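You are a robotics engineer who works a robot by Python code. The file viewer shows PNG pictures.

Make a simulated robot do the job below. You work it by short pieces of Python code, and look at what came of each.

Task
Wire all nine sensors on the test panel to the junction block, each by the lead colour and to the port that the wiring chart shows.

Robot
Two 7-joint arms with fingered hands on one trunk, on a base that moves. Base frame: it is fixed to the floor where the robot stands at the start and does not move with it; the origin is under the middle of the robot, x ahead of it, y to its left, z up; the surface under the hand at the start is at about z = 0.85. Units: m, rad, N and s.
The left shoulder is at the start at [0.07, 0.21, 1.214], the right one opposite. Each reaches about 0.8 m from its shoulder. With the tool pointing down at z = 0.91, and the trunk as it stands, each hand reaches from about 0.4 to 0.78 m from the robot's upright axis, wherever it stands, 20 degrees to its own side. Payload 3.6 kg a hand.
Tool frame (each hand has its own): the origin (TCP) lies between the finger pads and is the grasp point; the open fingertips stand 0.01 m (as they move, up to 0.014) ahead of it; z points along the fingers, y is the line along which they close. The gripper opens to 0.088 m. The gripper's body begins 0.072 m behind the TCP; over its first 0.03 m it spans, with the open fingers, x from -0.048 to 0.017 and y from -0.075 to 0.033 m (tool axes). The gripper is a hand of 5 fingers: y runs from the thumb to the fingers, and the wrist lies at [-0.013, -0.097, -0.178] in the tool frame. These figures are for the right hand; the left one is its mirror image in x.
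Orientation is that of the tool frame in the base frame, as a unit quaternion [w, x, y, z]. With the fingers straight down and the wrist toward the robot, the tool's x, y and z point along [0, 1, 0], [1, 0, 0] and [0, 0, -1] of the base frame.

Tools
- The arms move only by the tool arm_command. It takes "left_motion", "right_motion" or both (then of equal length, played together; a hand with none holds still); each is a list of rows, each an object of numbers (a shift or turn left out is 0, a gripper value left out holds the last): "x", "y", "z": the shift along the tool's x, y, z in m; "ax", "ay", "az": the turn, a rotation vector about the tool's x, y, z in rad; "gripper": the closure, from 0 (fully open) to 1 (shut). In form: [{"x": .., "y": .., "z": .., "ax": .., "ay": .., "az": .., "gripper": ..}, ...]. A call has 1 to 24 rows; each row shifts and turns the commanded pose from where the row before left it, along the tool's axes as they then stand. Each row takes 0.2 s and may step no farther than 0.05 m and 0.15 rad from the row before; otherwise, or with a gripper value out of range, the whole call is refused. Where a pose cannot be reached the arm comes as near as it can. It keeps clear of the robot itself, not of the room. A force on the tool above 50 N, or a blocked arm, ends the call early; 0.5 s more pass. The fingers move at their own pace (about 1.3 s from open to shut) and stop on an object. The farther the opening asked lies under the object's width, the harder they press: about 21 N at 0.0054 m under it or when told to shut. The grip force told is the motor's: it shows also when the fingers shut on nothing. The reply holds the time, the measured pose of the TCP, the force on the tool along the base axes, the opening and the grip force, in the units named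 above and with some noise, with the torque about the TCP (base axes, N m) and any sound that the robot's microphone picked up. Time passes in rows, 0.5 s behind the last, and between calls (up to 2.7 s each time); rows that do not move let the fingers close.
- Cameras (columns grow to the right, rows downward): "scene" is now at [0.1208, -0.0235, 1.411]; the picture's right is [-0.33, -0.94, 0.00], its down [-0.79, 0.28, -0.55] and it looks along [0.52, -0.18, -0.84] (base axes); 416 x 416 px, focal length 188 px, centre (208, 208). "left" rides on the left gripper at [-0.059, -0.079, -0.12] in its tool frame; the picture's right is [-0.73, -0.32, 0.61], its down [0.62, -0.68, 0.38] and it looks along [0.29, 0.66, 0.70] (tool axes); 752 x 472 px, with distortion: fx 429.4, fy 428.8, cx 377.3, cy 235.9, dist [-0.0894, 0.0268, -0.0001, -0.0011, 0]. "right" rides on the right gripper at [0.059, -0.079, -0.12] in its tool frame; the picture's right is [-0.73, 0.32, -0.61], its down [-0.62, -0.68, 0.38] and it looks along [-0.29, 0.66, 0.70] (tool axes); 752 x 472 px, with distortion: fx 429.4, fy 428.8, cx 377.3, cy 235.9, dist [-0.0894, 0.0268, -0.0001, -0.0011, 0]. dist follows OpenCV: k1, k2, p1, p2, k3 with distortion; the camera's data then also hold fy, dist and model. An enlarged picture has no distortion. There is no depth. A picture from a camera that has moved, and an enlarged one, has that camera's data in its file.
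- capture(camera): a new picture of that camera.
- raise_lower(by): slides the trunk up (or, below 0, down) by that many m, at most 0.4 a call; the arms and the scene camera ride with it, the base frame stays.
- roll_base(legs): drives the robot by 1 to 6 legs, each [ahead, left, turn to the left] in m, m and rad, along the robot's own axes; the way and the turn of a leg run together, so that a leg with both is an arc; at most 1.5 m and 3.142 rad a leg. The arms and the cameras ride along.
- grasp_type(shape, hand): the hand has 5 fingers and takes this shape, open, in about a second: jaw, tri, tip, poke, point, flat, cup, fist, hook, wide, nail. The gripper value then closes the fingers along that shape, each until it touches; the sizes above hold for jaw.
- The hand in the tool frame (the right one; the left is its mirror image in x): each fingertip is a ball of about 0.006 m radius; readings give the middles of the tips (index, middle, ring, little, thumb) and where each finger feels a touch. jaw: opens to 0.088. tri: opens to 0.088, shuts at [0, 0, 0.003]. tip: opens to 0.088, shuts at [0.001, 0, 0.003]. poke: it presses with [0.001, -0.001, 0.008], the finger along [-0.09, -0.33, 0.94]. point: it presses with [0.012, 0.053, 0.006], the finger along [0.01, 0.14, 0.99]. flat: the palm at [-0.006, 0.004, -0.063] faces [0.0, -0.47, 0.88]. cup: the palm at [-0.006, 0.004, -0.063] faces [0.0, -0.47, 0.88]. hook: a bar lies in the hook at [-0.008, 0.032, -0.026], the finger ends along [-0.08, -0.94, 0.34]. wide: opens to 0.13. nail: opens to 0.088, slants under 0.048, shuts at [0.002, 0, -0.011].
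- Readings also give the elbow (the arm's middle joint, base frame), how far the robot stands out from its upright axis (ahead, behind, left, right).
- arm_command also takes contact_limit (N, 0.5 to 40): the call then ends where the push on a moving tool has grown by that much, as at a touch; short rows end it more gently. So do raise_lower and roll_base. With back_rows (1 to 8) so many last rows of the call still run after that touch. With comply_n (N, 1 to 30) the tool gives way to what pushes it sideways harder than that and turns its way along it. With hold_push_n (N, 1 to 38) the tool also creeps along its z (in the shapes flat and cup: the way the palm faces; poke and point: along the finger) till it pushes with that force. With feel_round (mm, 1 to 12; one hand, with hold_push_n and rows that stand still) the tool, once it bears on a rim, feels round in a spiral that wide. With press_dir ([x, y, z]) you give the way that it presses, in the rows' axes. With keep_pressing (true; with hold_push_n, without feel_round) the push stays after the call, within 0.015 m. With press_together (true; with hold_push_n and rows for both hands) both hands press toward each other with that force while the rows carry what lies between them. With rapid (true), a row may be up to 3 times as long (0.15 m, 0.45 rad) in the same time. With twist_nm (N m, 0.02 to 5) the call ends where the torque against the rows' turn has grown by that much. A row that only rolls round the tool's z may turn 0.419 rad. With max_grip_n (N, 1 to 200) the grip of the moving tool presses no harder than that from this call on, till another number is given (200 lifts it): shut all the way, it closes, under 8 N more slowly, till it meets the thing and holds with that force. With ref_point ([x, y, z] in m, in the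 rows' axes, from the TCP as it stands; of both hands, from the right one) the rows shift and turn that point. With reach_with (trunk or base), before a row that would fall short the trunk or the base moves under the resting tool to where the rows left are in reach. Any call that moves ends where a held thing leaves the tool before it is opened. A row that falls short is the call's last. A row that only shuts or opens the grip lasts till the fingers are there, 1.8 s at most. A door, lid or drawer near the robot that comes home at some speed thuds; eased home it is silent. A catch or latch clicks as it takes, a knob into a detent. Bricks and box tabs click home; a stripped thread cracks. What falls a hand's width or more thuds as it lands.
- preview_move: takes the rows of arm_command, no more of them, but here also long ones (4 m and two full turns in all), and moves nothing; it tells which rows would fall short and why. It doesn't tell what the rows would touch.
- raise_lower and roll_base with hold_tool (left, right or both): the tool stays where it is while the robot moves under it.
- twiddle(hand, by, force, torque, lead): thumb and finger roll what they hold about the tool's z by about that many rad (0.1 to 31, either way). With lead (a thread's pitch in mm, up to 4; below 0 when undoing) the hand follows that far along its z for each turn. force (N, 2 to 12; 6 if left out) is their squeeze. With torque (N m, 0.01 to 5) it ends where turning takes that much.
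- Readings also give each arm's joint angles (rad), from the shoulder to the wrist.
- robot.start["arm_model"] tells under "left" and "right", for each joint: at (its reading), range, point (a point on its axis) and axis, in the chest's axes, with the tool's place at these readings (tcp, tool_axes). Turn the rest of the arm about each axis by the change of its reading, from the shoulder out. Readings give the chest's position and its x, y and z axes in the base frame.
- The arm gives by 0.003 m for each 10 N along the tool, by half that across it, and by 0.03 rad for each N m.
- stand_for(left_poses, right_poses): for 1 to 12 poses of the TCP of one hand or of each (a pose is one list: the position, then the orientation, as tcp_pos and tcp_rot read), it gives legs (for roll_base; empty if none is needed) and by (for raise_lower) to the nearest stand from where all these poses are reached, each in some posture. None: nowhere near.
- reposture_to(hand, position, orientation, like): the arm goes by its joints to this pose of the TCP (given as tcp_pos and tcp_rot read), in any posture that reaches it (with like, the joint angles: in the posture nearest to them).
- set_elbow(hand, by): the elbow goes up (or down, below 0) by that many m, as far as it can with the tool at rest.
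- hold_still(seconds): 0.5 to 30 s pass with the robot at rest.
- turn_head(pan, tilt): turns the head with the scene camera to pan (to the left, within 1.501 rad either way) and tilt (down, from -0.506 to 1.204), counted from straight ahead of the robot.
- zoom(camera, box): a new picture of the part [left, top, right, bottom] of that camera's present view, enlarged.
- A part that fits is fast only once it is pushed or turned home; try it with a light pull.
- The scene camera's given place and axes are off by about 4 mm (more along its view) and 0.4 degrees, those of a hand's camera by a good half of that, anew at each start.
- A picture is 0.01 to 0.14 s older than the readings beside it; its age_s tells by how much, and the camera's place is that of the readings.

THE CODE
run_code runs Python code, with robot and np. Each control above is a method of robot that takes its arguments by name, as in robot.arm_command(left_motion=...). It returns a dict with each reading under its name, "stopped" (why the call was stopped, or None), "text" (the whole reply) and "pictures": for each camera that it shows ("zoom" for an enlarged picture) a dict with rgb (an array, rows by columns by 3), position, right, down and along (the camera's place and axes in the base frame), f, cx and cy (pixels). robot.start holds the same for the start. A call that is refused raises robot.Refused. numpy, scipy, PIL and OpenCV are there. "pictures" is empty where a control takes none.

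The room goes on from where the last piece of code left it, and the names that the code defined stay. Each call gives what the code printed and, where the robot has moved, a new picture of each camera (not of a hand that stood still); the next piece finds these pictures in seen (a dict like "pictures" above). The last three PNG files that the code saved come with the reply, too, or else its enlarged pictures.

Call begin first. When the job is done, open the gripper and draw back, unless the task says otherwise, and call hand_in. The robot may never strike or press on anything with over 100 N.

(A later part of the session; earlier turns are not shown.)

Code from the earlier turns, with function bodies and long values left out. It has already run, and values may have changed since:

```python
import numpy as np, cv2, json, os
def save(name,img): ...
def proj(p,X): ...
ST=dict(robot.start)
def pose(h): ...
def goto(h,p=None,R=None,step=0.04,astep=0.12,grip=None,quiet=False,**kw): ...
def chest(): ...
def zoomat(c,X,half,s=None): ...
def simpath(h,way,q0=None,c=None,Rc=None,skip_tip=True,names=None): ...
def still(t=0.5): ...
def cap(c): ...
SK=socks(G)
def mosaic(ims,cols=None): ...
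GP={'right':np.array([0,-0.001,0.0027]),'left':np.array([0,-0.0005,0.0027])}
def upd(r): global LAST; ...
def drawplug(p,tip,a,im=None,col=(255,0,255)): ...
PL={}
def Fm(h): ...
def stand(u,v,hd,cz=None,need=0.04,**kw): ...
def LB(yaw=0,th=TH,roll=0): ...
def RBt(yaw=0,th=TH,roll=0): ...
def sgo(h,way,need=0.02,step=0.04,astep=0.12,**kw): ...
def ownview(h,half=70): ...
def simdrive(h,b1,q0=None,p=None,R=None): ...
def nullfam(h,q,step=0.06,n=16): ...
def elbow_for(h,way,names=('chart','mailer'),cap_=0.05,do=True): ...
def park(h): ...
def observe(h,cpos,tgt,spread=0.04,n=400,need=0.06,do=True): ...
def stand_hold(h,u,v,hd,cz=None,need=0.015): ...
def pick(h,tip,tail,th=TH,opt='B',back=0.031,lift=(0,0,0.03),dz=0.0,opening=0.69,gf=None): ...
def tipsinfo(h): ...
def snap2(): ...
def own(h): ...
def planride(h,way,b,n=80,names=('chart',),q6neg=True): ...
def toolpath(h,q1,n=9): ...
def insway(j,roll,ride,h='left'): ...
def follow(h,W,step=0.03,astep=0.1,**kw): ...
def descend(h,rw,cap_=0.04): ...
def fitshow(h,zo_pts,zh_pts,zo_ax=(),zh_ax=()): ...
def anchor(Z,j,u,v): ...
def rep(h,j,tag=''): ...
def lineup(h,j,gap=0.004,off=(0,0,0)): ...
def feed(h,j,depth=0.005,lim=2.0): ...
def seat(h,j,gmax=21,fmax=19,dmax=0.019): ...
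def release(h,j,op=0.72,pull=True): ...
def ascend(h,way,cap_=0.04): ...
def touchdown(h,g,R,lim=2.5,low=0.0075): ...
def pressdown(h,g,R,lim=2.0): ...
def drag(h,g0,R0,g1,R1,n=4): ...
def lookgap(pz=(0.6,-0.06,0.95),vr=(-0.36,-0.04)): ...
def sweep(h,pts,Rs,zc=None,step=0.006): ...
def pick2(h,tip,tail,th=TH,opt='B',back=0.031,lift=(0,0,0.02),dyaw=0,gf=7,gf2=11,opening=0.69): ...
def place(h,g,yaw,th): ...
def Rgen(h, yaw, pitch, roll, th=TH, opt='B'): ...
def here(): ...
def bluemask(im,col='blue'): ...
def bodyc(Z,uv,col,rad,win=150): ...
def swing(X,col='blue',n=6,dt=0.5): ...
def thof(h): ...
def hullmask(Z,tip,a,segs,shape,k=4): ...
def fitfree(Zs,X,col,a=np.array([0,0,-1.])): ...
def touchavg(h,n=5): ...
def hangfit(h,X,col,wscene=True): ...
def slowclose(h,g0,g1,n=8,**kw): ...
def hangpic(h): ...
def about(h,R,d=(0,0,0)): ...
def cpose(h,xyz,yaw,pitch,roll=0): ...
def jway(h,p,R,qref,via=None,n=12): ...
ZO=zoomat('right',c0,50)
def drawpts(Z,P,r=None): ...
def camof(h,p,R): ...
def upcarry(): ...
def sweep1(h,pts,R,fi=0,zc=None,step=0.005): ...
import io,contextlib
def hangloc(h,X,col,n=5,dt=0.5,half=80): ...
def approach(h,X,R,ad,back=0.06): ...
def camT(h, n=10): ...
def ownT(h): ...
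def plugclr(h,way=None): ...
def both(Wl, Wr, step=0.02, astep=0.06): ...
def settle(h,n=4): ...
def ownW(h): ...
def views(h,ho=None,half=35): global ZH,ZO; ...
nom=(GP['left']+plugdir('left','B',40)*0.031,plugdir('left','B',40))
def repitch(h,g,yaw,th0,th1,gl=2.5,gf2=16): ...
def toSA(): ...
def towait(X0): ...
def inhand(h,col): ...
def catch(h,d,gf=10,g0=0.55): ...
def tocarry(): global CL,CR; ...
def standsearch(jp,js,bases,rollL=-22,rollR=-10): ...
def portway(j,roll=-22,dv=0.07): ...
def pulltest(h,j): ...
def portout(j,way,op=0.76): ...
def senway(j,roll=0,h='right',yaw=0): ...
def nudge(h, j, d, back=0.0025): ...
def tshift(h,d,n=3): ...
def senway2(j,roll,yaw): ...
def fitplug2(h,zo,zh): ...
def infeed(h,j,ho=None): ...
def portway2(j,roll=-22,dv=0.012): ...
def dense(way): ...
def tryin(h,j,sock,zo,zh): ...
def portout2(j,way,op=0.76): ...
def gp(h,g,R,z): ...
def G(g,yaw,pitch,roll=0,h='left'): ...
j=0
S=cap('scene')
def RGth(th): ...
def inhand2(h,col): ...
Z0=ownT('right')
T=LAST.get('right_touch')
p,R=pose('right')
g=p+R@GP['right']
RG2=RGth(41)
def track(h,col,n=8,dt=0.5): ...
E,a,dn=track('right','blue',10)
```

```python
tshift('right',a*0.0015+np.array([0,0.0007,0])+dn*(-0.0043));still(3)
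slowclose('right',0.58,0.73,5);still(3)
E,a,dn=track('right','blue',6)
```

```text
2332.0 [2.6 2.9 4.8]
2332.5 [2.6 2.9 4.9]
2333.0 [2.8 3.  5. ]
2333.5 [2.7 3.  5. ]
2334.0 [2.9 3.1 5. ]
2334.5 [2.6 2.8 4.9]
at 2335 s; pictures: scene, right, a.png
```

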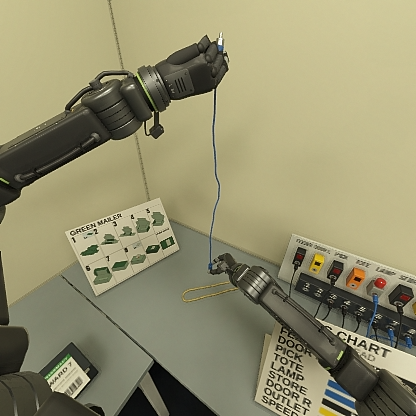

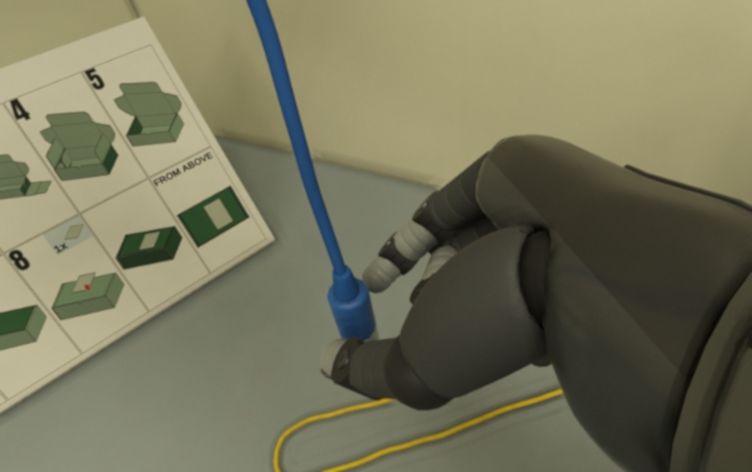

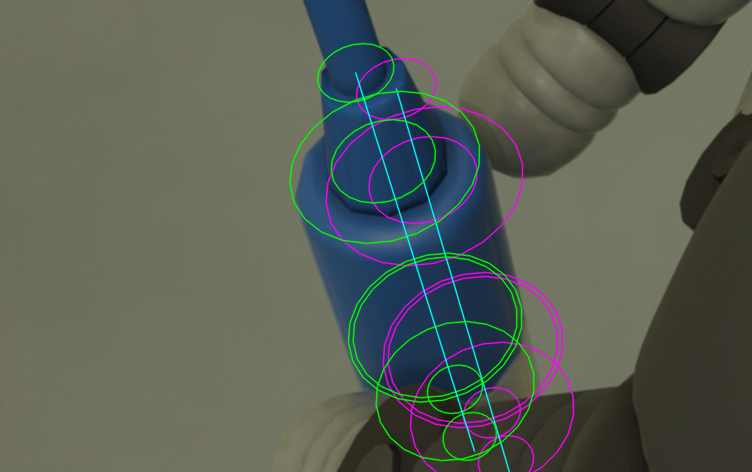

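```python
def meas(h,col,tag=''):
    a=PL[h][1];dn=np.array([-np.sign(a[0])*a[2],0,abs(a[0])]);Z=ownT(h)
    with contextlib.redirect_stdout(io.StringIO()): Xt=fitfree([Z],GP[h]+a*0.001,col,a)
    e=Xt-a*0.001-GP[h];v=np.array([e@a,e[1],e@dn])*1000
    print(tag,ST.get('time_s'),np.round(v,1),'L',np.round(pose('left')[0],4),'R',np.round(pose('right')[0],4),ST['left_gripper_force']);return v
meas('right','blue','now')
for k in range(6): upd(robot.arm_command(right_motion=[{}]));meas('right','blue','row')
for dt in(0.5,0.8,1.1,2.3,5.2,0.6,0.6): still(dt);meas('right','blue','still %.1f'%dt)
```

```text
now 2334.5 [2.6 2.9 4.9] L [0.4392 0.3768 1.6545] R [0.4345 0.3739 1.0932] 15.7
row 2334.8 [2.4 2.8 4.8] L [0.4393 0.3768 1.6545] R [0.4345 0.3739 1.0932] 16.4
row 2335.1 [2.5 2.8 4.8] L [0.4393 0.3768 1.6545] R [0.4345 0.3739 1.0932] 16.4
row 2335.4 [2.8 3.  5. ] L [0.4392 0.3769 1.6545] R [0.4345 0.3739 1.0932] 16.1
row 2335.8 [2.4 2.7 4.8] L [0.4392 0.3769 1.6545] R [0.4345 0.3739 1.0932] 15.5
row 2336.1 [3.  3.1 5.1] L [0.4392 0.3768 1.6545] R [0.4345 0.3739 1.0932] 15.8
row 2336.4 [2.4 2.7 4.8] L [0.4392 0.3769 1.6545] R [0.4345 0.3739 1.0932] 15.7
still 0.5 2336.9 [2.5 2.8 4.8] L [0.4392 0.3768 1.6545] R [0.4345 0.3739 1.0932] 16.1
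still 0.8 2337.7 [2.6 2.9 4.9] L [0.4392 0.3768 1.6545] R [0.4345 0.3739 1.0932] 15.6
still 1.1 2338.8 [2.4 2.7 4.8] L [0.4393 0.3768 1.6545] R [0.4345 0.3739 1.0932] 16.5
still 2.3 2341.1 [2.6 2.9 4.9] L [0.4392 0.3768 1.6545] R [0.4345 0.3738 1.0932] 15.9
still 5.2 2346.3 [2.5 2.8 4.8] L [0.4392 0.3768 1.6545] R [0.4345 0.3739 1.0932] 16.0
still 0.6 2346.9 [2.4 2.7 4.8] L [0.4392 0.3768 1.6545] R [0.4345 0.3739 1.0932] 16.0
still 0.6 2347.5 [2.4 2.7 4.8] L [0.4392 0.3768 1.6545] R [0.4345 0.3739 1.0932] 16.0
at 2348 s; pictures: scene, 2798_zoom.png, 2800_zoom.png, 2802_zoom.png
```

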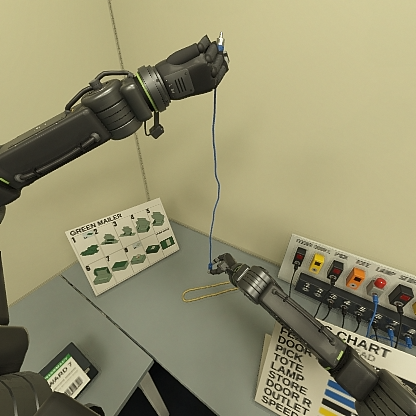

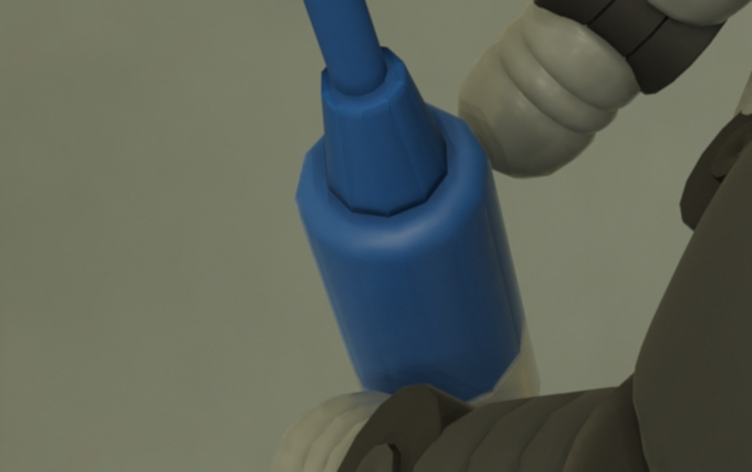

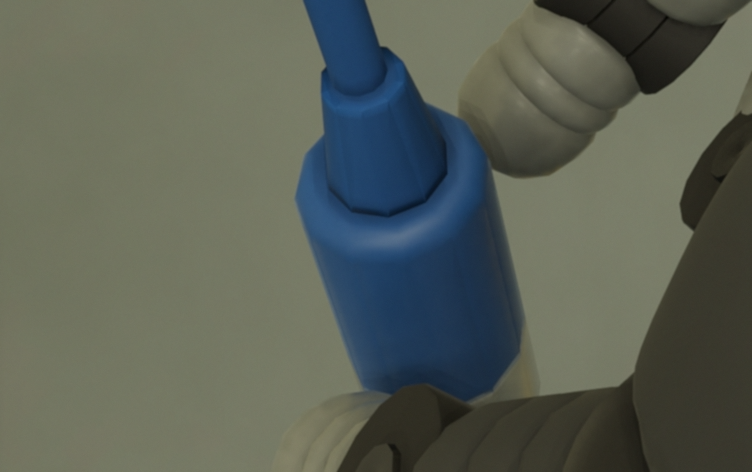

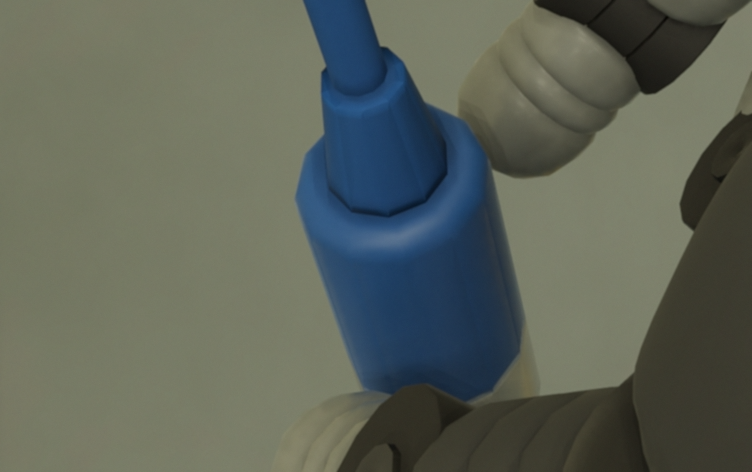

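```python
def centre(h,col,target=(0.8,0.3,0.3),n=8):
    a=PL[h][1];dn=np.array([-np.sign(a[0])*a[2],0,abs(a[0])]);ey=np.array([0,1.,0])
    for k in range(n):
        v=meas(h,col,'it')-target
        if abs(v[2])<0.45 and abs(v[1])<0.8 and abs(v[0])<2:
            still(1.2);v2=meas(h,col,'check')-target
            if np.abs(v2-v).max()<0.6 and abs(v2[2])<0.5: return True
            continue
        tshift(h,(a*v[0]*0.5+ey*v[1]*0.7+dn*v[2]*0.7)*0.001,n=2);still(2.5)
    return False
ok=centre('right','blue');print(ok);Z0=ownT('right')
if ok:
    upd(robot.arm_command(right_motion=[{'gripper':1.0},{},{},{}],max_grip_n=10));still();tipsinfo('right')
save('a.png',mosaic([drawplug(Z0,*PL['right']),drawplug(ownT('right'),*PL['right'])]))
```

```text
it 2347.5 [2.4 2.7 4.8] L [0.4392 0.3768 1.6545] R [0.4345 0.3739 1.0932] 16.0
it 2350.9 [4.2 2.8 4.1] L [0.4392 0.3769 1.6545] R [0.4354 0.3782 1.0917] 15.8
it 2354.3 [5.3 3.8 3.1] L [0.4392 0.3768 1.6545] R [0.4382 0.3812 1.0897] 16.1
it 2357.7 [6.  5.3 0.9] L [0.4392 0.3768 1.6545] R [0.4381 0.3839 1.0876] 16.1
it 2361.0 [ 2.9  3.4 -0.9] L [0.4392 0.3768 1.6545] R [0.4425 0.3855 1.0851] 15.9
it 2364.2 [ 0.1  2.  -2.3] L [0.4392 0.3768 1.6545] R [0.4441 0.3843 1.0845] 16.1
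it 2367.5 [ 2.1  3.  -1.9] L [0.4392 0.3769 1.6545] R [0.4453 0.3827 1.0839] 16.0
it 2370.7 [ 0.4  2.  -1.7] L [0.4392 0.3769 1.6545] R [0.4471 0.3825 1.0837] 15.9
False
at 2374 s; pictures: scene, right, a.png
```

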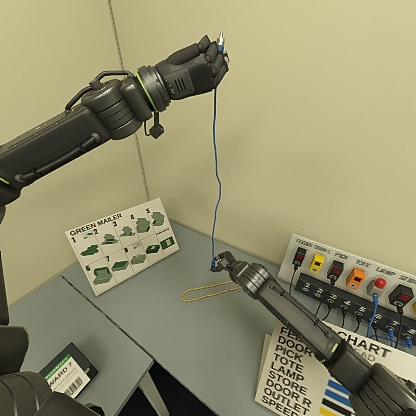

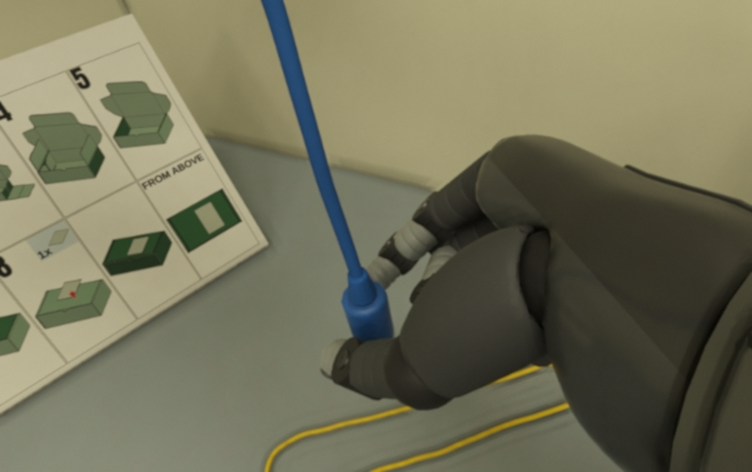

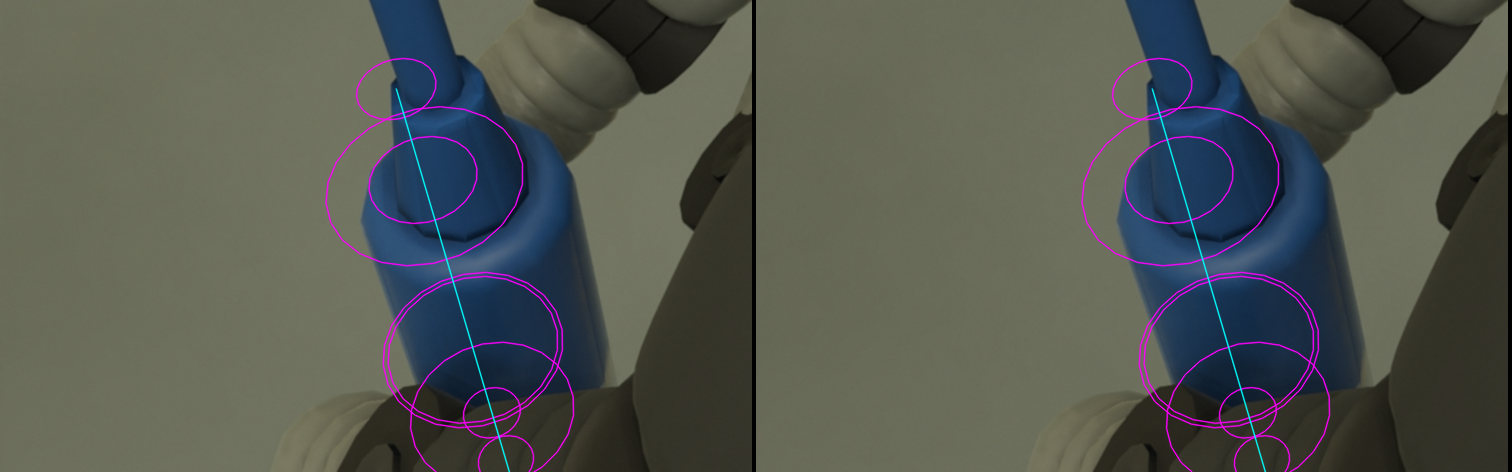

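```python
slowclose('right',0.69,0.48,6);p,R=pose('right');goto('right',np.array([0.4345,0.3765,1.0935]),R,step=0.003);still(10)
ok=centre('right','blue',target=np.array([0.8,0.3,0.3]),n=5);print(ok);e,a,dn=inhand('right','blue')
```

```text
right at [0.4354 0.3764 1.0931] err 0.0010 0.007 F [ 0.4954 -0.0676  0.3   ] elbow [ 0.2853 -0.0658  1.1709]
it 2388.3 [ 0.4 -0.9  2.3] L [0.4392 0.3769 1.6545] R [0.4352 0.3767 1.093 ] 16.1
it 2391.6 [ 0.5 -0.1  0.8] L [0.4393 0.3768 1.6545] R [0.4333 0.3779 1.0921] 16.1
it 2394.6 [ 0.4 -0.1  0.8] L [0.4392 0.3768 1.6545] R [0.4333 0.3779 1.0921] 16.0
it 2397.6 [1.  2.2 6.8] L [0.4392 0.3768 1.6545] R [0.4331 0.3789 1.091 ] 16.1
it 2401.1 [ 6.1  1.5 -8.2] L [0.4392 0.3769 1.6545] R [0.4333 0.3834 1.0912] 15.9
False
plug centre [-0.0029 -0.0039 -0.001 ] score 346
offset mm: along -1.3  y -2.9  outward -4.7
at 2404 s; pictures: scene, right, a.png
```

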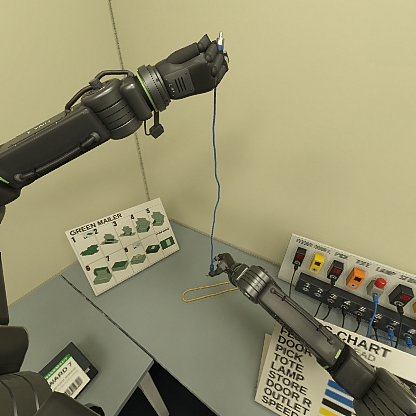

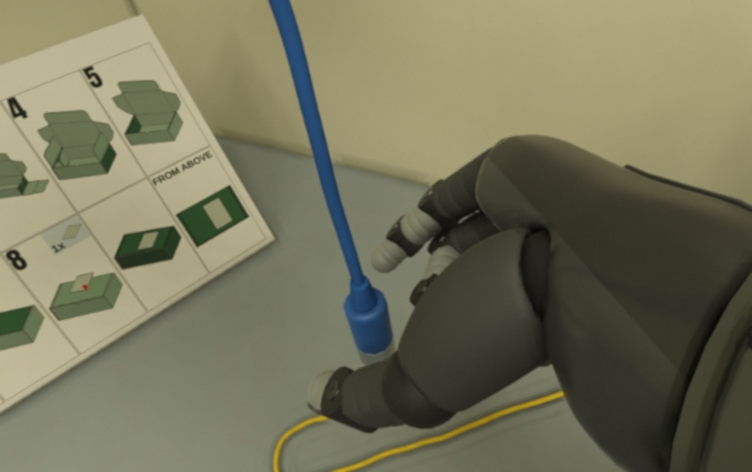

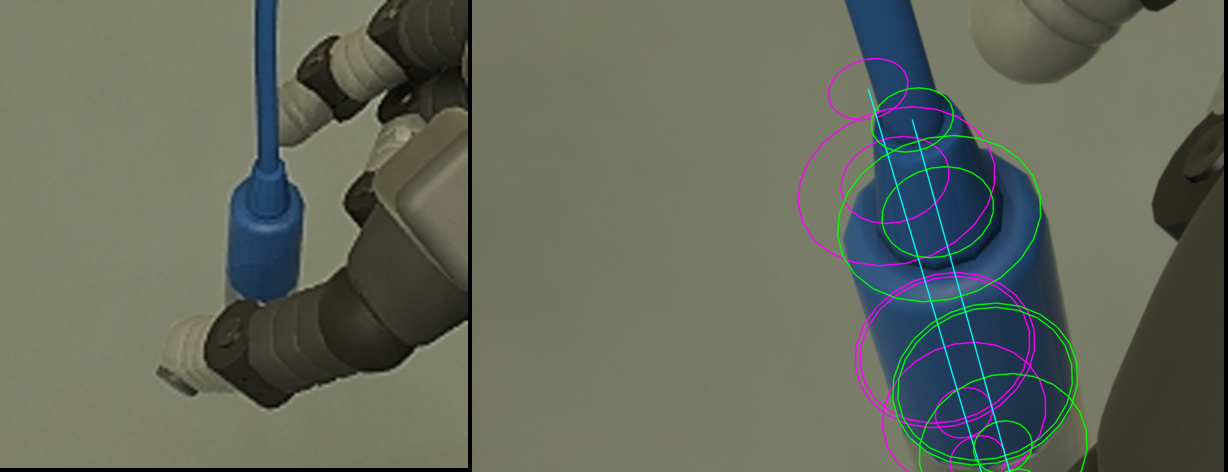

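```python
def centre(h,col,target=np.array([0.6,0.1,0.3]),n=8):
    a=PL[h][1];dn=np.array([-np.sign(a[0])*a[2],0,abs(a[0])]);ey=np.array([0,1.,0])
    for k in range(n):
        v=meas(h,col,'it')-target;still(0.6);v2=meas(h,col,'  again')-target
        if np.abs(v2-v).max()>0.9: still(4);continue
        v=(v+v2)/2
        if abs(v[2])<0.6 and abs(v[1])<0.9 and abs(v[0])<2: return True
        tshift(h,(a*v[0]*0.6+ey*v[1]*0.7+dn*v[2]*0.7)*0.001,n=2);still(1.0)
    return False
still(5);ok=centre('right','blue');print(ok);Z0=ownT('right')
if ok:
    slowclose('right',0.55,0.73,5);Z0=ownT('right')
    upd(robot.arm_command(right_motion=[{'gripper':1.0},{},{},{}],max_grip_n=10));still();tipsinfo('right')
save('a.png',mosaic([drawplug(Z0,*PL['right']),drawplug(ownT('right'),*PL['right'])]))
```

```text
it 2409.4 [-0.9 -2.7 -4.6] L [0.4393 0.3768 1.6545] R [0.4356 0.3776 1.089 ] 16.2
  again 2410.0 [-1.  -2.7 -4.6] L [0.4393 0.3768 1.6545] R [0.4356 0.3776 1.0889] 15.6
it 2411.8 [ 0.2 -1.4 -0.3] L [0.4392 0.3769 1.6545] R [0.4341 0.373  1.0917] 16.4
  again 2412.4 [ 0.1 -1.5 -0.4] L [0.4392 0.3769 1.6545] R [0.4341 0.373  1.0918] 15.7
it 2414.2 [ 0.  -0.4  0.3] L [0.4392 0.3769 1.6545] R [0.4336 0.3718 1.0904] 16.4
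  again 2414.8 [ 0.3 -0.2  0.5] L [0.4392 0.3769 1.6545] R [0.4336 0.3718 1.0904] 16.1
True
w 0.0105 gf 10.3 idx [0.441  0.3781 1.0899] th [0.423  0.3712 1.0884] touch [array([0.4389, 0.377 , 1.0895]), array([0.4258, 0.3725, 1.0897])] F [-0.2 -0.  -0. ]
at 2419 s; pictures: scene, right, a.png
```

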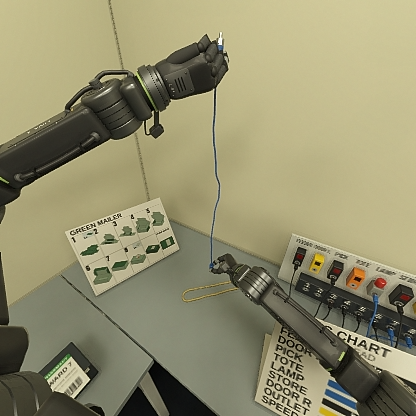

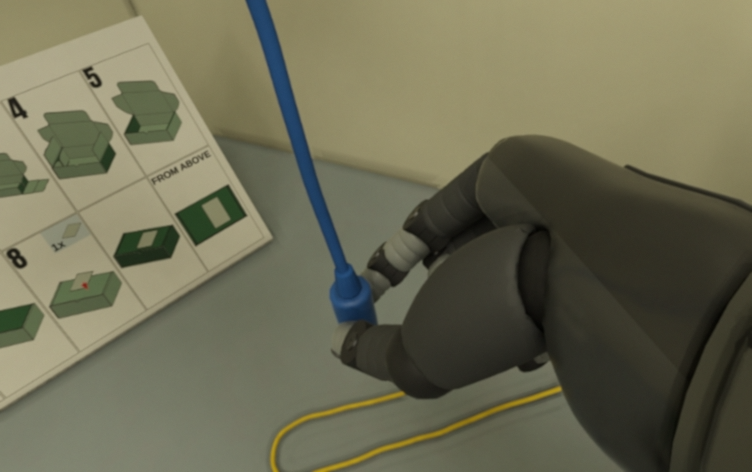

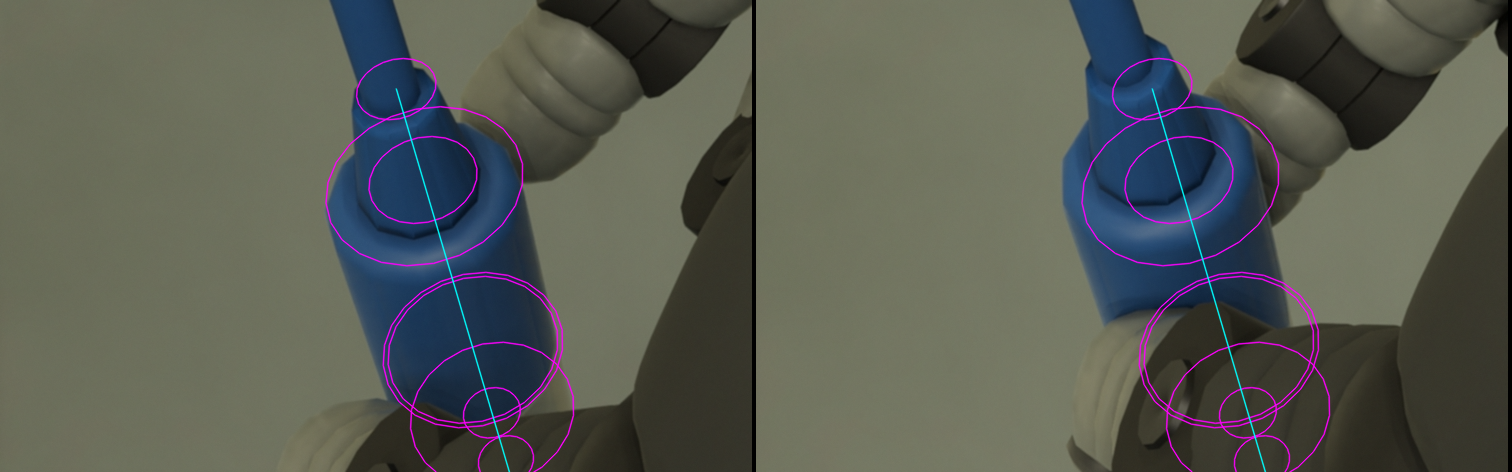

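```python
Z0=ownT('right')
for g in(14,18,21):
    upd(robot.arm_command(right_motion=[{'gripper':1.0},{},{}],max_grip_n=g));still(1);tipsinfo('right')
print(LAST.get('right_touch'),ST['right_fingertips'])
save('a.png',mosaic([drawplug(Z0,*PL['right']),drawplug(ownT('right'),*PL['right'])]))
```

```text
w 0.0107 gf 14.0 idx [0.4413 0.377  1.089 ] th [0.4222 0.3714 1.0902] touch [array([0.4385, 0.3762, 1.089 ]), array([0.4268, 0.3725, 1.0894])] F [0.  0.1 0.1]
w 0.0096 gf 18.0 idx [0.4413 0.377  1.089 ] th [0.4235 0.3716 1.0899] touch [array([0.4396, 0.3758, 1.0885]), array([0.4269, 0.372 , 1.0903])] F [0.1 0.3 0.2]
w 0.0087 gf 20.9 idx [0.4414 0.3769 1.089 ] th [0.4235 0.3701 1.0891] touch [array([0.4387, 0.3758, 1.0894]), array([0.4263, 0.3707, 1.089 ])] F [ 0.3 -0.1 -0.2]
[[0.001, 0.0059, 0.0027], None, None, None, [-0.0007, -0.0074, 0.0013]] [[0.0011, 0.0087, 0.0033], [-0.0068, -0.0019, -0.0507], [-0.0209, -0.0024, -0.055], [-0.0307, -0.0048, -0.0595], [-0.0006, -0.0102, 0.0013]]
at 2424 s; pictures: scene, a.png
```

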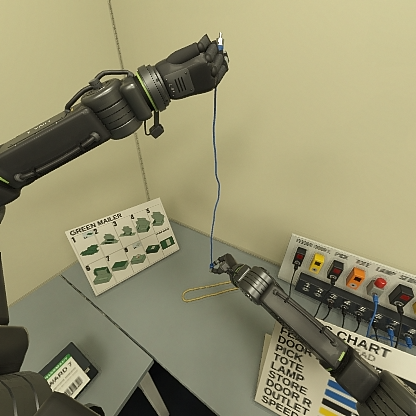

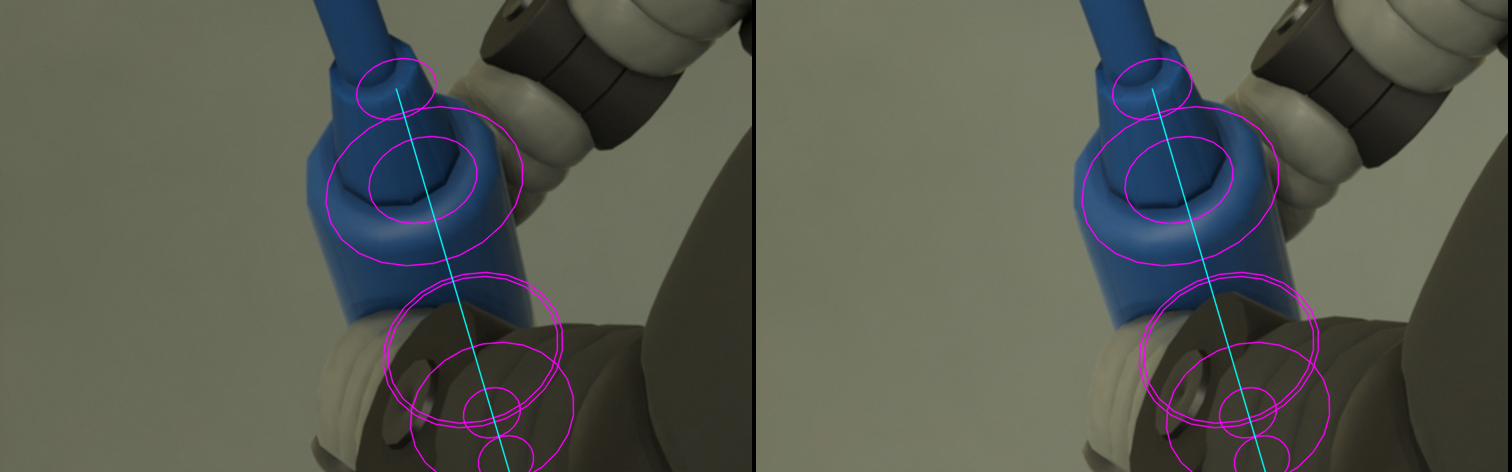

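```python
tocarry();PL['left']=nom
standsearch(10,3,[(u,v,hd,cz) for (u,hd) in((0.12,-20),(0.135,-10),(0.14,0)) for v in(0.04,0.09) for cz in(1.335,)])
```

```text
left at [0.4426 0.4295 1.5196] err 0.0027 0.004 F [0.4855 0.1558 0.5   ] elbow [0.0021 0.639  1.4127]
   q [ 1.89   1.351 -1.583  2.079  0.185  0.072 -0.131] clr {}
right at [0.4451 0.3235 1.1895] err 0.0010 0.000 F [ 0.5927 -0.2424 -0.4   ] elbow [ 0.3112 -0.1092  1.2106]
   q [ 0.902  0.351 -1.054  1.84   0.581 -0.993  1.552] clr {}
right q1 [ 1.1818  0.9939 -0.8159  1.9062  1.8991 -0.824  -1.7022] sim {'err': np.float64(0.0001), 'mg': 0.44, 'cl': {}, 'q': array([ 1.2557,  1.0271, -0.9175,  1.9062,  1.9528, -0.7736, -1.7281]), 'mincl': 0.105} score 0.102 hands 0.35..0.37 zmin 1.19
right at [0.5179 0.0962 1.3816] err 0.0035
   q [ 1.271  1.042 -0.934  1.92   1.963 -0.759 -1.728] clr {}
left q1 [ 1.4233  1.096  -1.2237  2.343   0.4372 -0.8601 -0.2859] sim {'err': np.float64(0.0002), 'mg': 0.17, 'cl': {}, 'q': array([ 1.7868,  1.1199, -1.6286,  2.3428,  0.3544, -0.7939, -0.0723]), 'mincl': 0.305} score 0.202 hands 0.28..0.36 zmin 1.39
left at [0.4503 0.3708 1.3931] err 0.0018
   q [ 1.71   1.122 -1.525  2.358  0.389 -0.829 -0.127] clr {}
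w 0.0105 gf 15.6 idx [0.4573 0.3629 1.3916] th [0.4485 0.38   1.3918] touch [array([0.4572, 0.3652, 1.3913]), array([0.4498, 0.3777, 1.3916])] F [-0.3 -0.2 -0.3]
w 0.0082 gf 21.0 idx [0.5135 0.1051 1.3807] th [0.525  0.0903 1.384 ] touch [array([0.515 , 0.1031, 1.3808]), array([0.523 , 0.0929, 1.3839])] F [ 0.3 -0.1 -0.2]
(0.12, 0.04, -20, 1.335) L (0.073, 0.24, array([ 0.2,  0.8, -0.8,  1.7,  0.3, -0.1, -0.3])) R (0.017, 0.57, array([ 1.5,  0.3, -2. ,  1.6,  1.1, -0.4, -0.6]))
(0.12, 0.09, -20, 1.335) L (0.077, 0.25, array([ 0.4,  0.7, -1. ,  1.6, -0.5, -0.2,  0.6])) R (0.017, 0.67, array([ 1.3,  0.4, -1.7,  1.6,  1.2, -0.5, -1. ]))
(0.135, 0.04, -10, 1.335) L (0.073, 0.3, array([ 0.4,  0.7, -1.1,  1.6,  0.5, -0.1, -0.5])) R (0.017, 0.45, array([ 1.3,  0.6, -1.7,  1.8,  0.9, -0.7, -0.6]))
(0.135, 0.09, -10, 1.335) L (0.077, 0.32, array([ 0.7,  0.6, -1.5,  1.5, -0.8, -0.2,  1.1])) R (0.017, 0.37, array([ 0.9,  0.7, -1.2,  1.8,  1. , -0.8, -1. ]))
(0.14, 0.04, 0, 1.335) L (0.075, 0.3, array([ 0.7,  0.5, -1.4,  1.5, -1. , -0. ,  1.1])) R (0.017, 0.28, array([ 1.2,  0.9, -1.6,  2. ,  0.8, -0.7, -0.5]))
(0.14, 0.09, 0, 1.335) L (0.077, 0.38, array([ 0.8,  0.4, -1.5,  1.4, -0.7, -0.1,  0.9])) R (0.017, 0.27, array([ 0.7,  0.9, -1.1,  2. ,  0.9, -0.8, -0.9]))
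at 2443 s; pictures: scene, right, left, a.png
```

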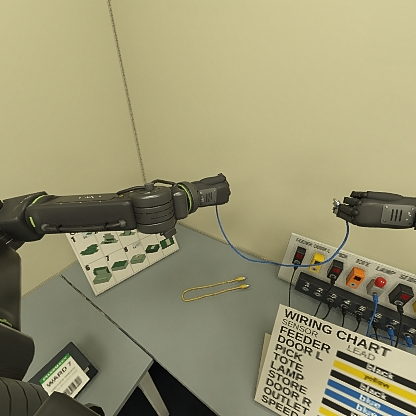

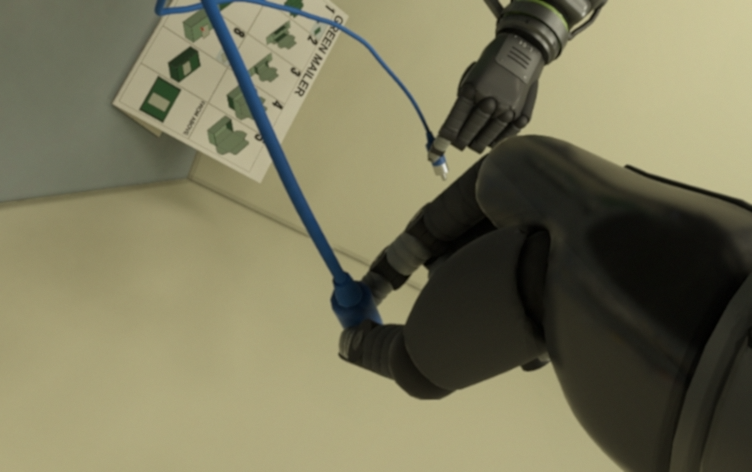

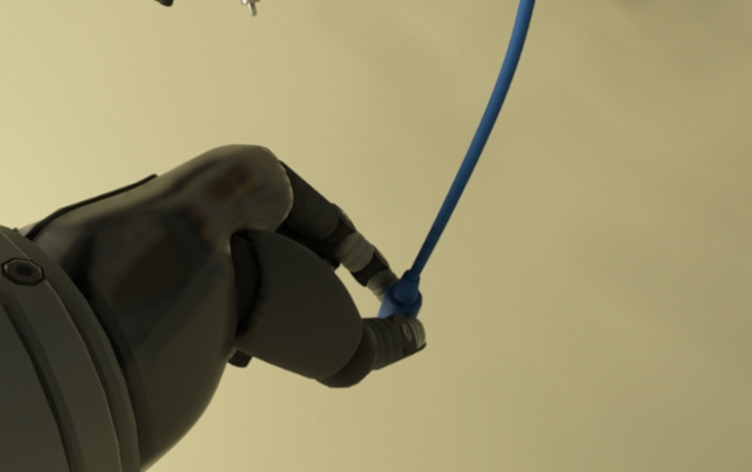

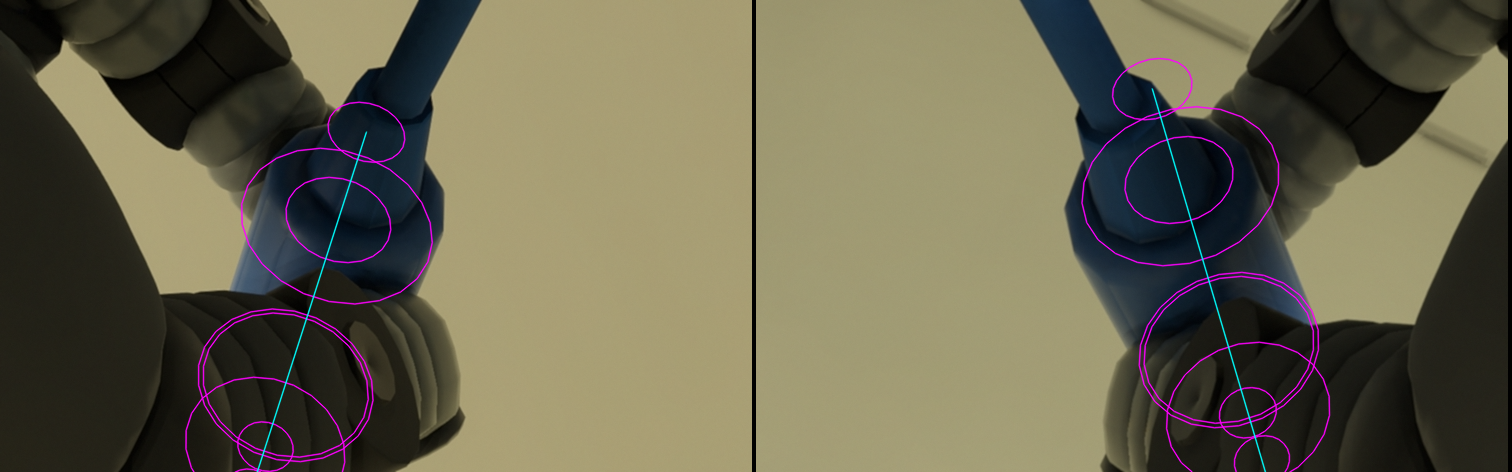

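```python
sgo('left',[cpose('left',(0.52,0.15,0.01),12,42)],step=0.015)
stand(0.125,0.075,-15,None);upd(robot.turn_head(pan=0.12,tilt=0.7))
Wl=[G((0.66,0.12,1.39),0,42)];Wr=[G((0.655,-0.14,1.385),8,32,h='right')]
both(Wl,Wr,step=0.012)
upd(robot.raise_lower(by=float(1.335-chest()[0][2])))
Wl=[G((0.655,0.14,1.25),0,30)];Wr=[G((0.65,-0.10,1.25),5,25,h='right')]
both(Wl,Wr,step=0.012)
for h in('left','right'): tipsinfo(h)
S=cap('scene');save('a.png',zoomat('scene',[0.6,-0.0,1.03],70,S)['rgb'])
j=3
for roll in(-16,-20):
    sw=senway(j,roll);print(roll,simpath('right',sw[::-1]),plugclr('right',dense(sw)))
```

```text
left at [0.429  0.3636 1.3889] err 0.0025 0.008 F [ 0.2333 -0.2135  0.2   ] elbow [0.0655 0.6242 1.405 ]
   q [ 1.695  1.15  -1.513  2.435  0.368 -0.867 -0.099] clr {}
base [  0.1209   0.0742 -14.9605] chest [0.1254 0.0747 1.3805]
stand [  0.1209   0.0742 -14.9605] 1.3805 clear (0.073, 'wall')
left [0.6552 0.1205 1.3919]    q [ 1.705  1.257 -1.499  2.494  0.4   -0.874 -0.122] clr {}
right [ 0.6522 -0.1384  1.3828]    q [ 1.325  0.904 -1.019  1.937  1.689 -0.642 -1.51 ] clr {}
Traceback (most recent call last):
  File "code307", line 7, in <module>
    both(Wl,Wr,step=0.012)
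    ~~~~^^^^^^^^^^^^^^^^^^
  File "code155", line 10, in both
    if s['err']>0.004 or s['mincl']<0.025: raise RuntimeError('%s %s'%(h,s))
                                           ^^^^^^^^^^^^^^^^^^^^^^^^^^^^^^^^^
RuntimeError: left {'err': np.float64(0.0049), 'mg': 0.03, 'cl': {}, 'q': array([ 1.5608,  1.3366, -1.6129,  2.4833,  0.3327, -0.759 , -0.0422]), 'mincl': 0.112}
at 2452 s; pictures: scene, right, left
```

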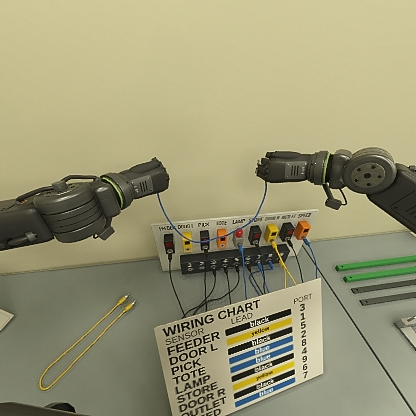

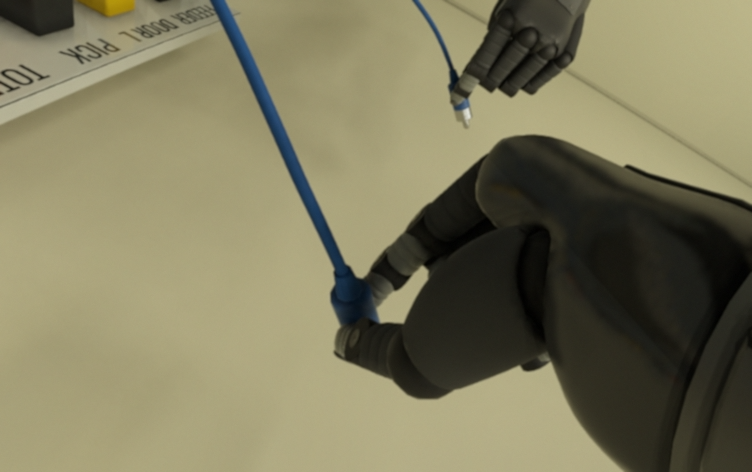

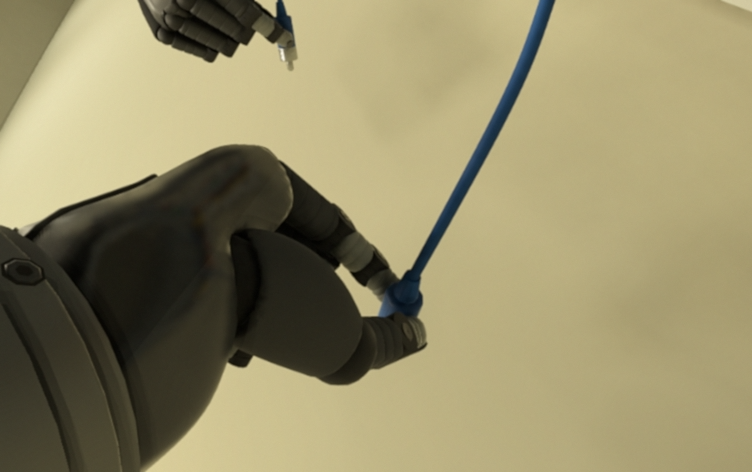

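```python
Wl=[G((0.655,0.125,1.25),-10,28)];Wr=[G((0.65,-0.11,1.25),5,25,h='right')]
print(simpath('left',Wl))
both(Wl,Wr,step=0.012)
for h in('left','right'): tipsinfo(h)
S=cap('scene');save('a.png',zoomat('scene',[0.6,-0.0,1.03],70,S)['rgb'])
j=3
for roll in(-16,-20):
    sw=senway(j,roll);print(roll,simpath('right',sw[::-1]),plugclr('right',dense(sw)))
for pos,R in(((0.625,0.11,1.11),LB(-5,40,0)),((0.625,0.12,1.13),LB(-5,40,-4)),((0.63,0.11,1.09),LB(0,40,0))):
    w=[(np.array(pos),R)];S=camof('left',np.array(pos),R);print(pos,simpath('left',w),proj(S,SK[j]),S['position'],plugclr('left',w))
```

```text
{'err': np.float64(0.0013), 'mg': 0.03, 'cl': {}, 'q': array([ 1.6109,  1.3561, -1.6406,  2.4098,  0.5647, -0.5258, -0.267 ]), 'mincl': 0.141}
left [0.6522 0.1247 1.2498]    q [ 1.58   1.363 -1.609  2.423  0.559 -0.532 -0.264] clr {}
right [ 0.6469 -0.1084  1.2524]    q [ 1.236  0.873 -1.154  2.018  1.342 -0.572 -1.196] clr {}
w 0.0102 gf 16.4 idx [0.6531 0.1143 1.2477] th [0.6552 0.1332 1.2486] touch [array([0.6531, 0.1164, 1.2481]), array([0.6547, 0.1296, 1.248 ])] F [-0.3 -0.2 -0.3]
w 0.0082 gf 21.1 idx [ 0.6483 -0.0985  1.25  ] th [ 0.6495 -0.1191  1.2513] touch [array([ 0.648 , -0.1026,  1.2504]), array([ 0.6496, -0.1151,  1.2515])] F [ 0.3 -0.1 -0.2]
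-16 {'err': np.float64(0.0), 'mg': 0.36, 'cl': {'chart': 0.019, 'panel': 0.053, 'sens': 0.011}, 'q': array([ 1.1263,  0.5037, -1.4508,  1.6928,  0.9573, -0.8289, -0.8908]), 'mincl': 0.011} {4: (0.027, 3), 2: (0.012, 2)}
-20 {'err': np.float64(0.0), 'mg': 0.3, 'cl': {'chart': 0.021, 'panel': 0.053, 'sens': 0.011}, 'q': array([ 1.1472,  0.4784, -1.4724,  1.6934,  0.9136, -0.8894, -0.8658]), 'mincl': 0.011} {4: (0.03, 3), 2: (0.01, 2)}
(0.625, 0.11, 1.11) {'err': np.float64(0.0), 'mg': 0.1, 'cl': {}, 'q': array([ 1.444 ,  1.1844, -1.7375,  2.2878,  0.7319, -0.6168, -0.1515]), 'mincl': 0.084} [403.3546 177.7581] [0.51   0.1994 1.164 ] {}
(0.625, 0.12, 1.13) {'err': np.float64(0.0001), 'mg': 0.1, 'cl': {}, 'q': array([ 1.4814,  1.2612, -1.7342,  2.3065,  0.8211, -0.5374, -0.2028]), 'mincl': 0.1} [437.9123 174.8632] [0.5103 0.2129 1.1784] {}
(0.63, 0.11, 1.09) {'err': np.float64(0.0), 'mg': 0.09, 'cl': {}, 'q': array([ 1.3564,  1.1463, -1.7126,  2.2727,  0.5544, -0.6782,  0.019 ]), 'mincl': 0.065} [381.8409 153.8093] [0.5077 0.189  1.144 ] {}
at 2455 s; pictures: scene, right, left, a.png
```

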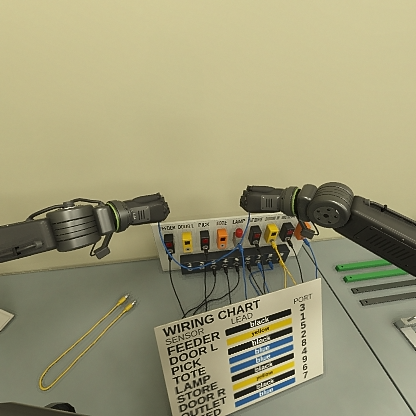

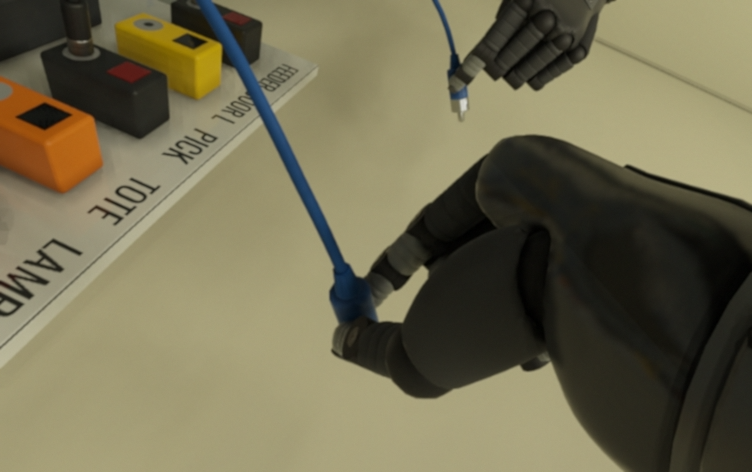

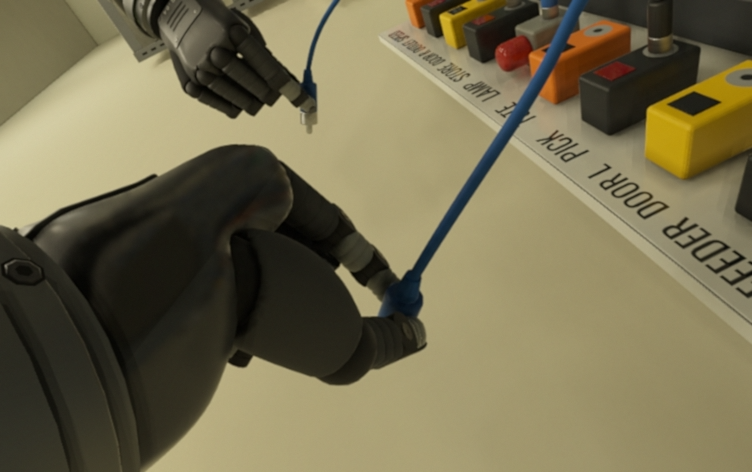

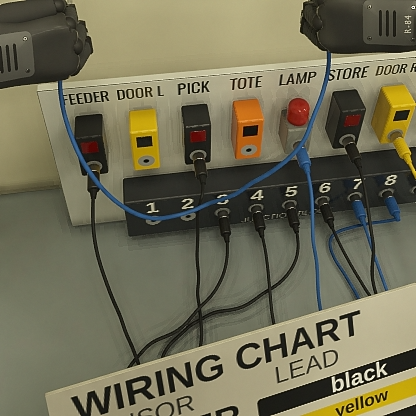

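```python
Wl=[G((0.625,0.125,1.21),-8,20),(np.array([0.625,0.125,1.13]),LB(-5,40,-2))];Wr=[G((0.625,-0.08,1.22),3,18,-6,h='right'),G((0.622,-0.062,1.16),0,6,-14,h='right')]
both(Wl,Wr,step=0.01)
sw=senway(j,-16);rw=sw[::-1]
for i in range(len(rw)-1):
    d,ok=elbow_for('right',rw[i:],cap_=0.03);assert ok and d>0.015
    sgo('right',[rw[i]],need=0.012,step=0.012,astep=0.05);still();f=Fm('right');assert abs(f).max()<3
tipsinfo('right');tipsinfo('left')
S=cap('scene');save('b.png',zoomat('scene',[0.6,0.0,1.0],70,S)['rgb'])
views('right');print(proj(ZO,SK[j]))
```

```text
left [0.6264 0.1247 1.1306]    q [ 1.515  1.267 -1.752  2.321  0.843 -0.574 -0.227] clr {'sens': (0.065, 17)}
right [ 0.621  -0.061   1.1597]    q [ 1.279  0.635 -1.314  2.039  1.007 -1.014 -0.738] clr {}
elbow: now d 0.020 mg 0.36 ok True; best dz 0.000 d 0.020 mg 0.36 ok True
right at [ 0.6213 -0.0598  1.1343] err 0.0011 0.005 F [ 0.3685  0.7773 -0.4   ] elbow [ 0.3495 -0.3536  1.265 ]
   q [ 1.281  0.592 -1.346  1.967  1.066 -1.063 -0.764] clr {'sens': (0.069, 16)}
elbow: now d 0.020 mg 0.39 ok True; best dz 0.000 d 0.020 mg 0.39 ok True
right at [ 0.6276 -0.0608  1.0735] err 0.0013 0.003 F [-0.408   0.1162  0.5   ] elbow [ 0.3439 -0.3477  1.2342]
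   q [ 1.169  0.581 -1.4    1.899  0.955 -0.956 -0.794] clr {'chart': (0.032, 31), 'sens': (0.042, 16)}
elbow: now d 0.021 mg 0.51 ok True; best dz 0.000 d 0.021 mg 0.51 ok True
right at [ 0.6315 -0.0619  1.0254] err 0.0012 0.005 F [0.0387 0.136  0.3   ] elbow [ 0.3379 -0.3437  1.2105]
   q [ 1.089  0.562 -1.435  1.819  0.885 -0.869 -0.824] clr {'chart': (0.021, 31), 'sens': (0.035, 24)}
w 0.0079 gf 21.4 idx [ 0.6323 -0.0535  1.0198] th [ 0.634  -0.0715  1.0286] touch [array([ 0.6334, -0.0577,  1.0213]), array([ 0.6344, -0.069 ,  1.0282])] F [-0.2 -0.2 -0.1]
w 0.0102 gf 16.4 idx [0.6269 0.1146 1.1276] th [0.628  0.1336 1.1285] touch [array([0.6274, 0.1172, 1.1268]), array([0.6272, 0.1297, 1.1283])] F [0.2 0.1 0.2]
pred ZO tip [371.813  241.7832] collar [384.4078 186.372 ] ZH exit [1151.7392   88.1845] base [1178.4376  178.6433]
[350.6523 359.4958]
at 2467 s; pictures: scene, right, left, b.png, a.png
```

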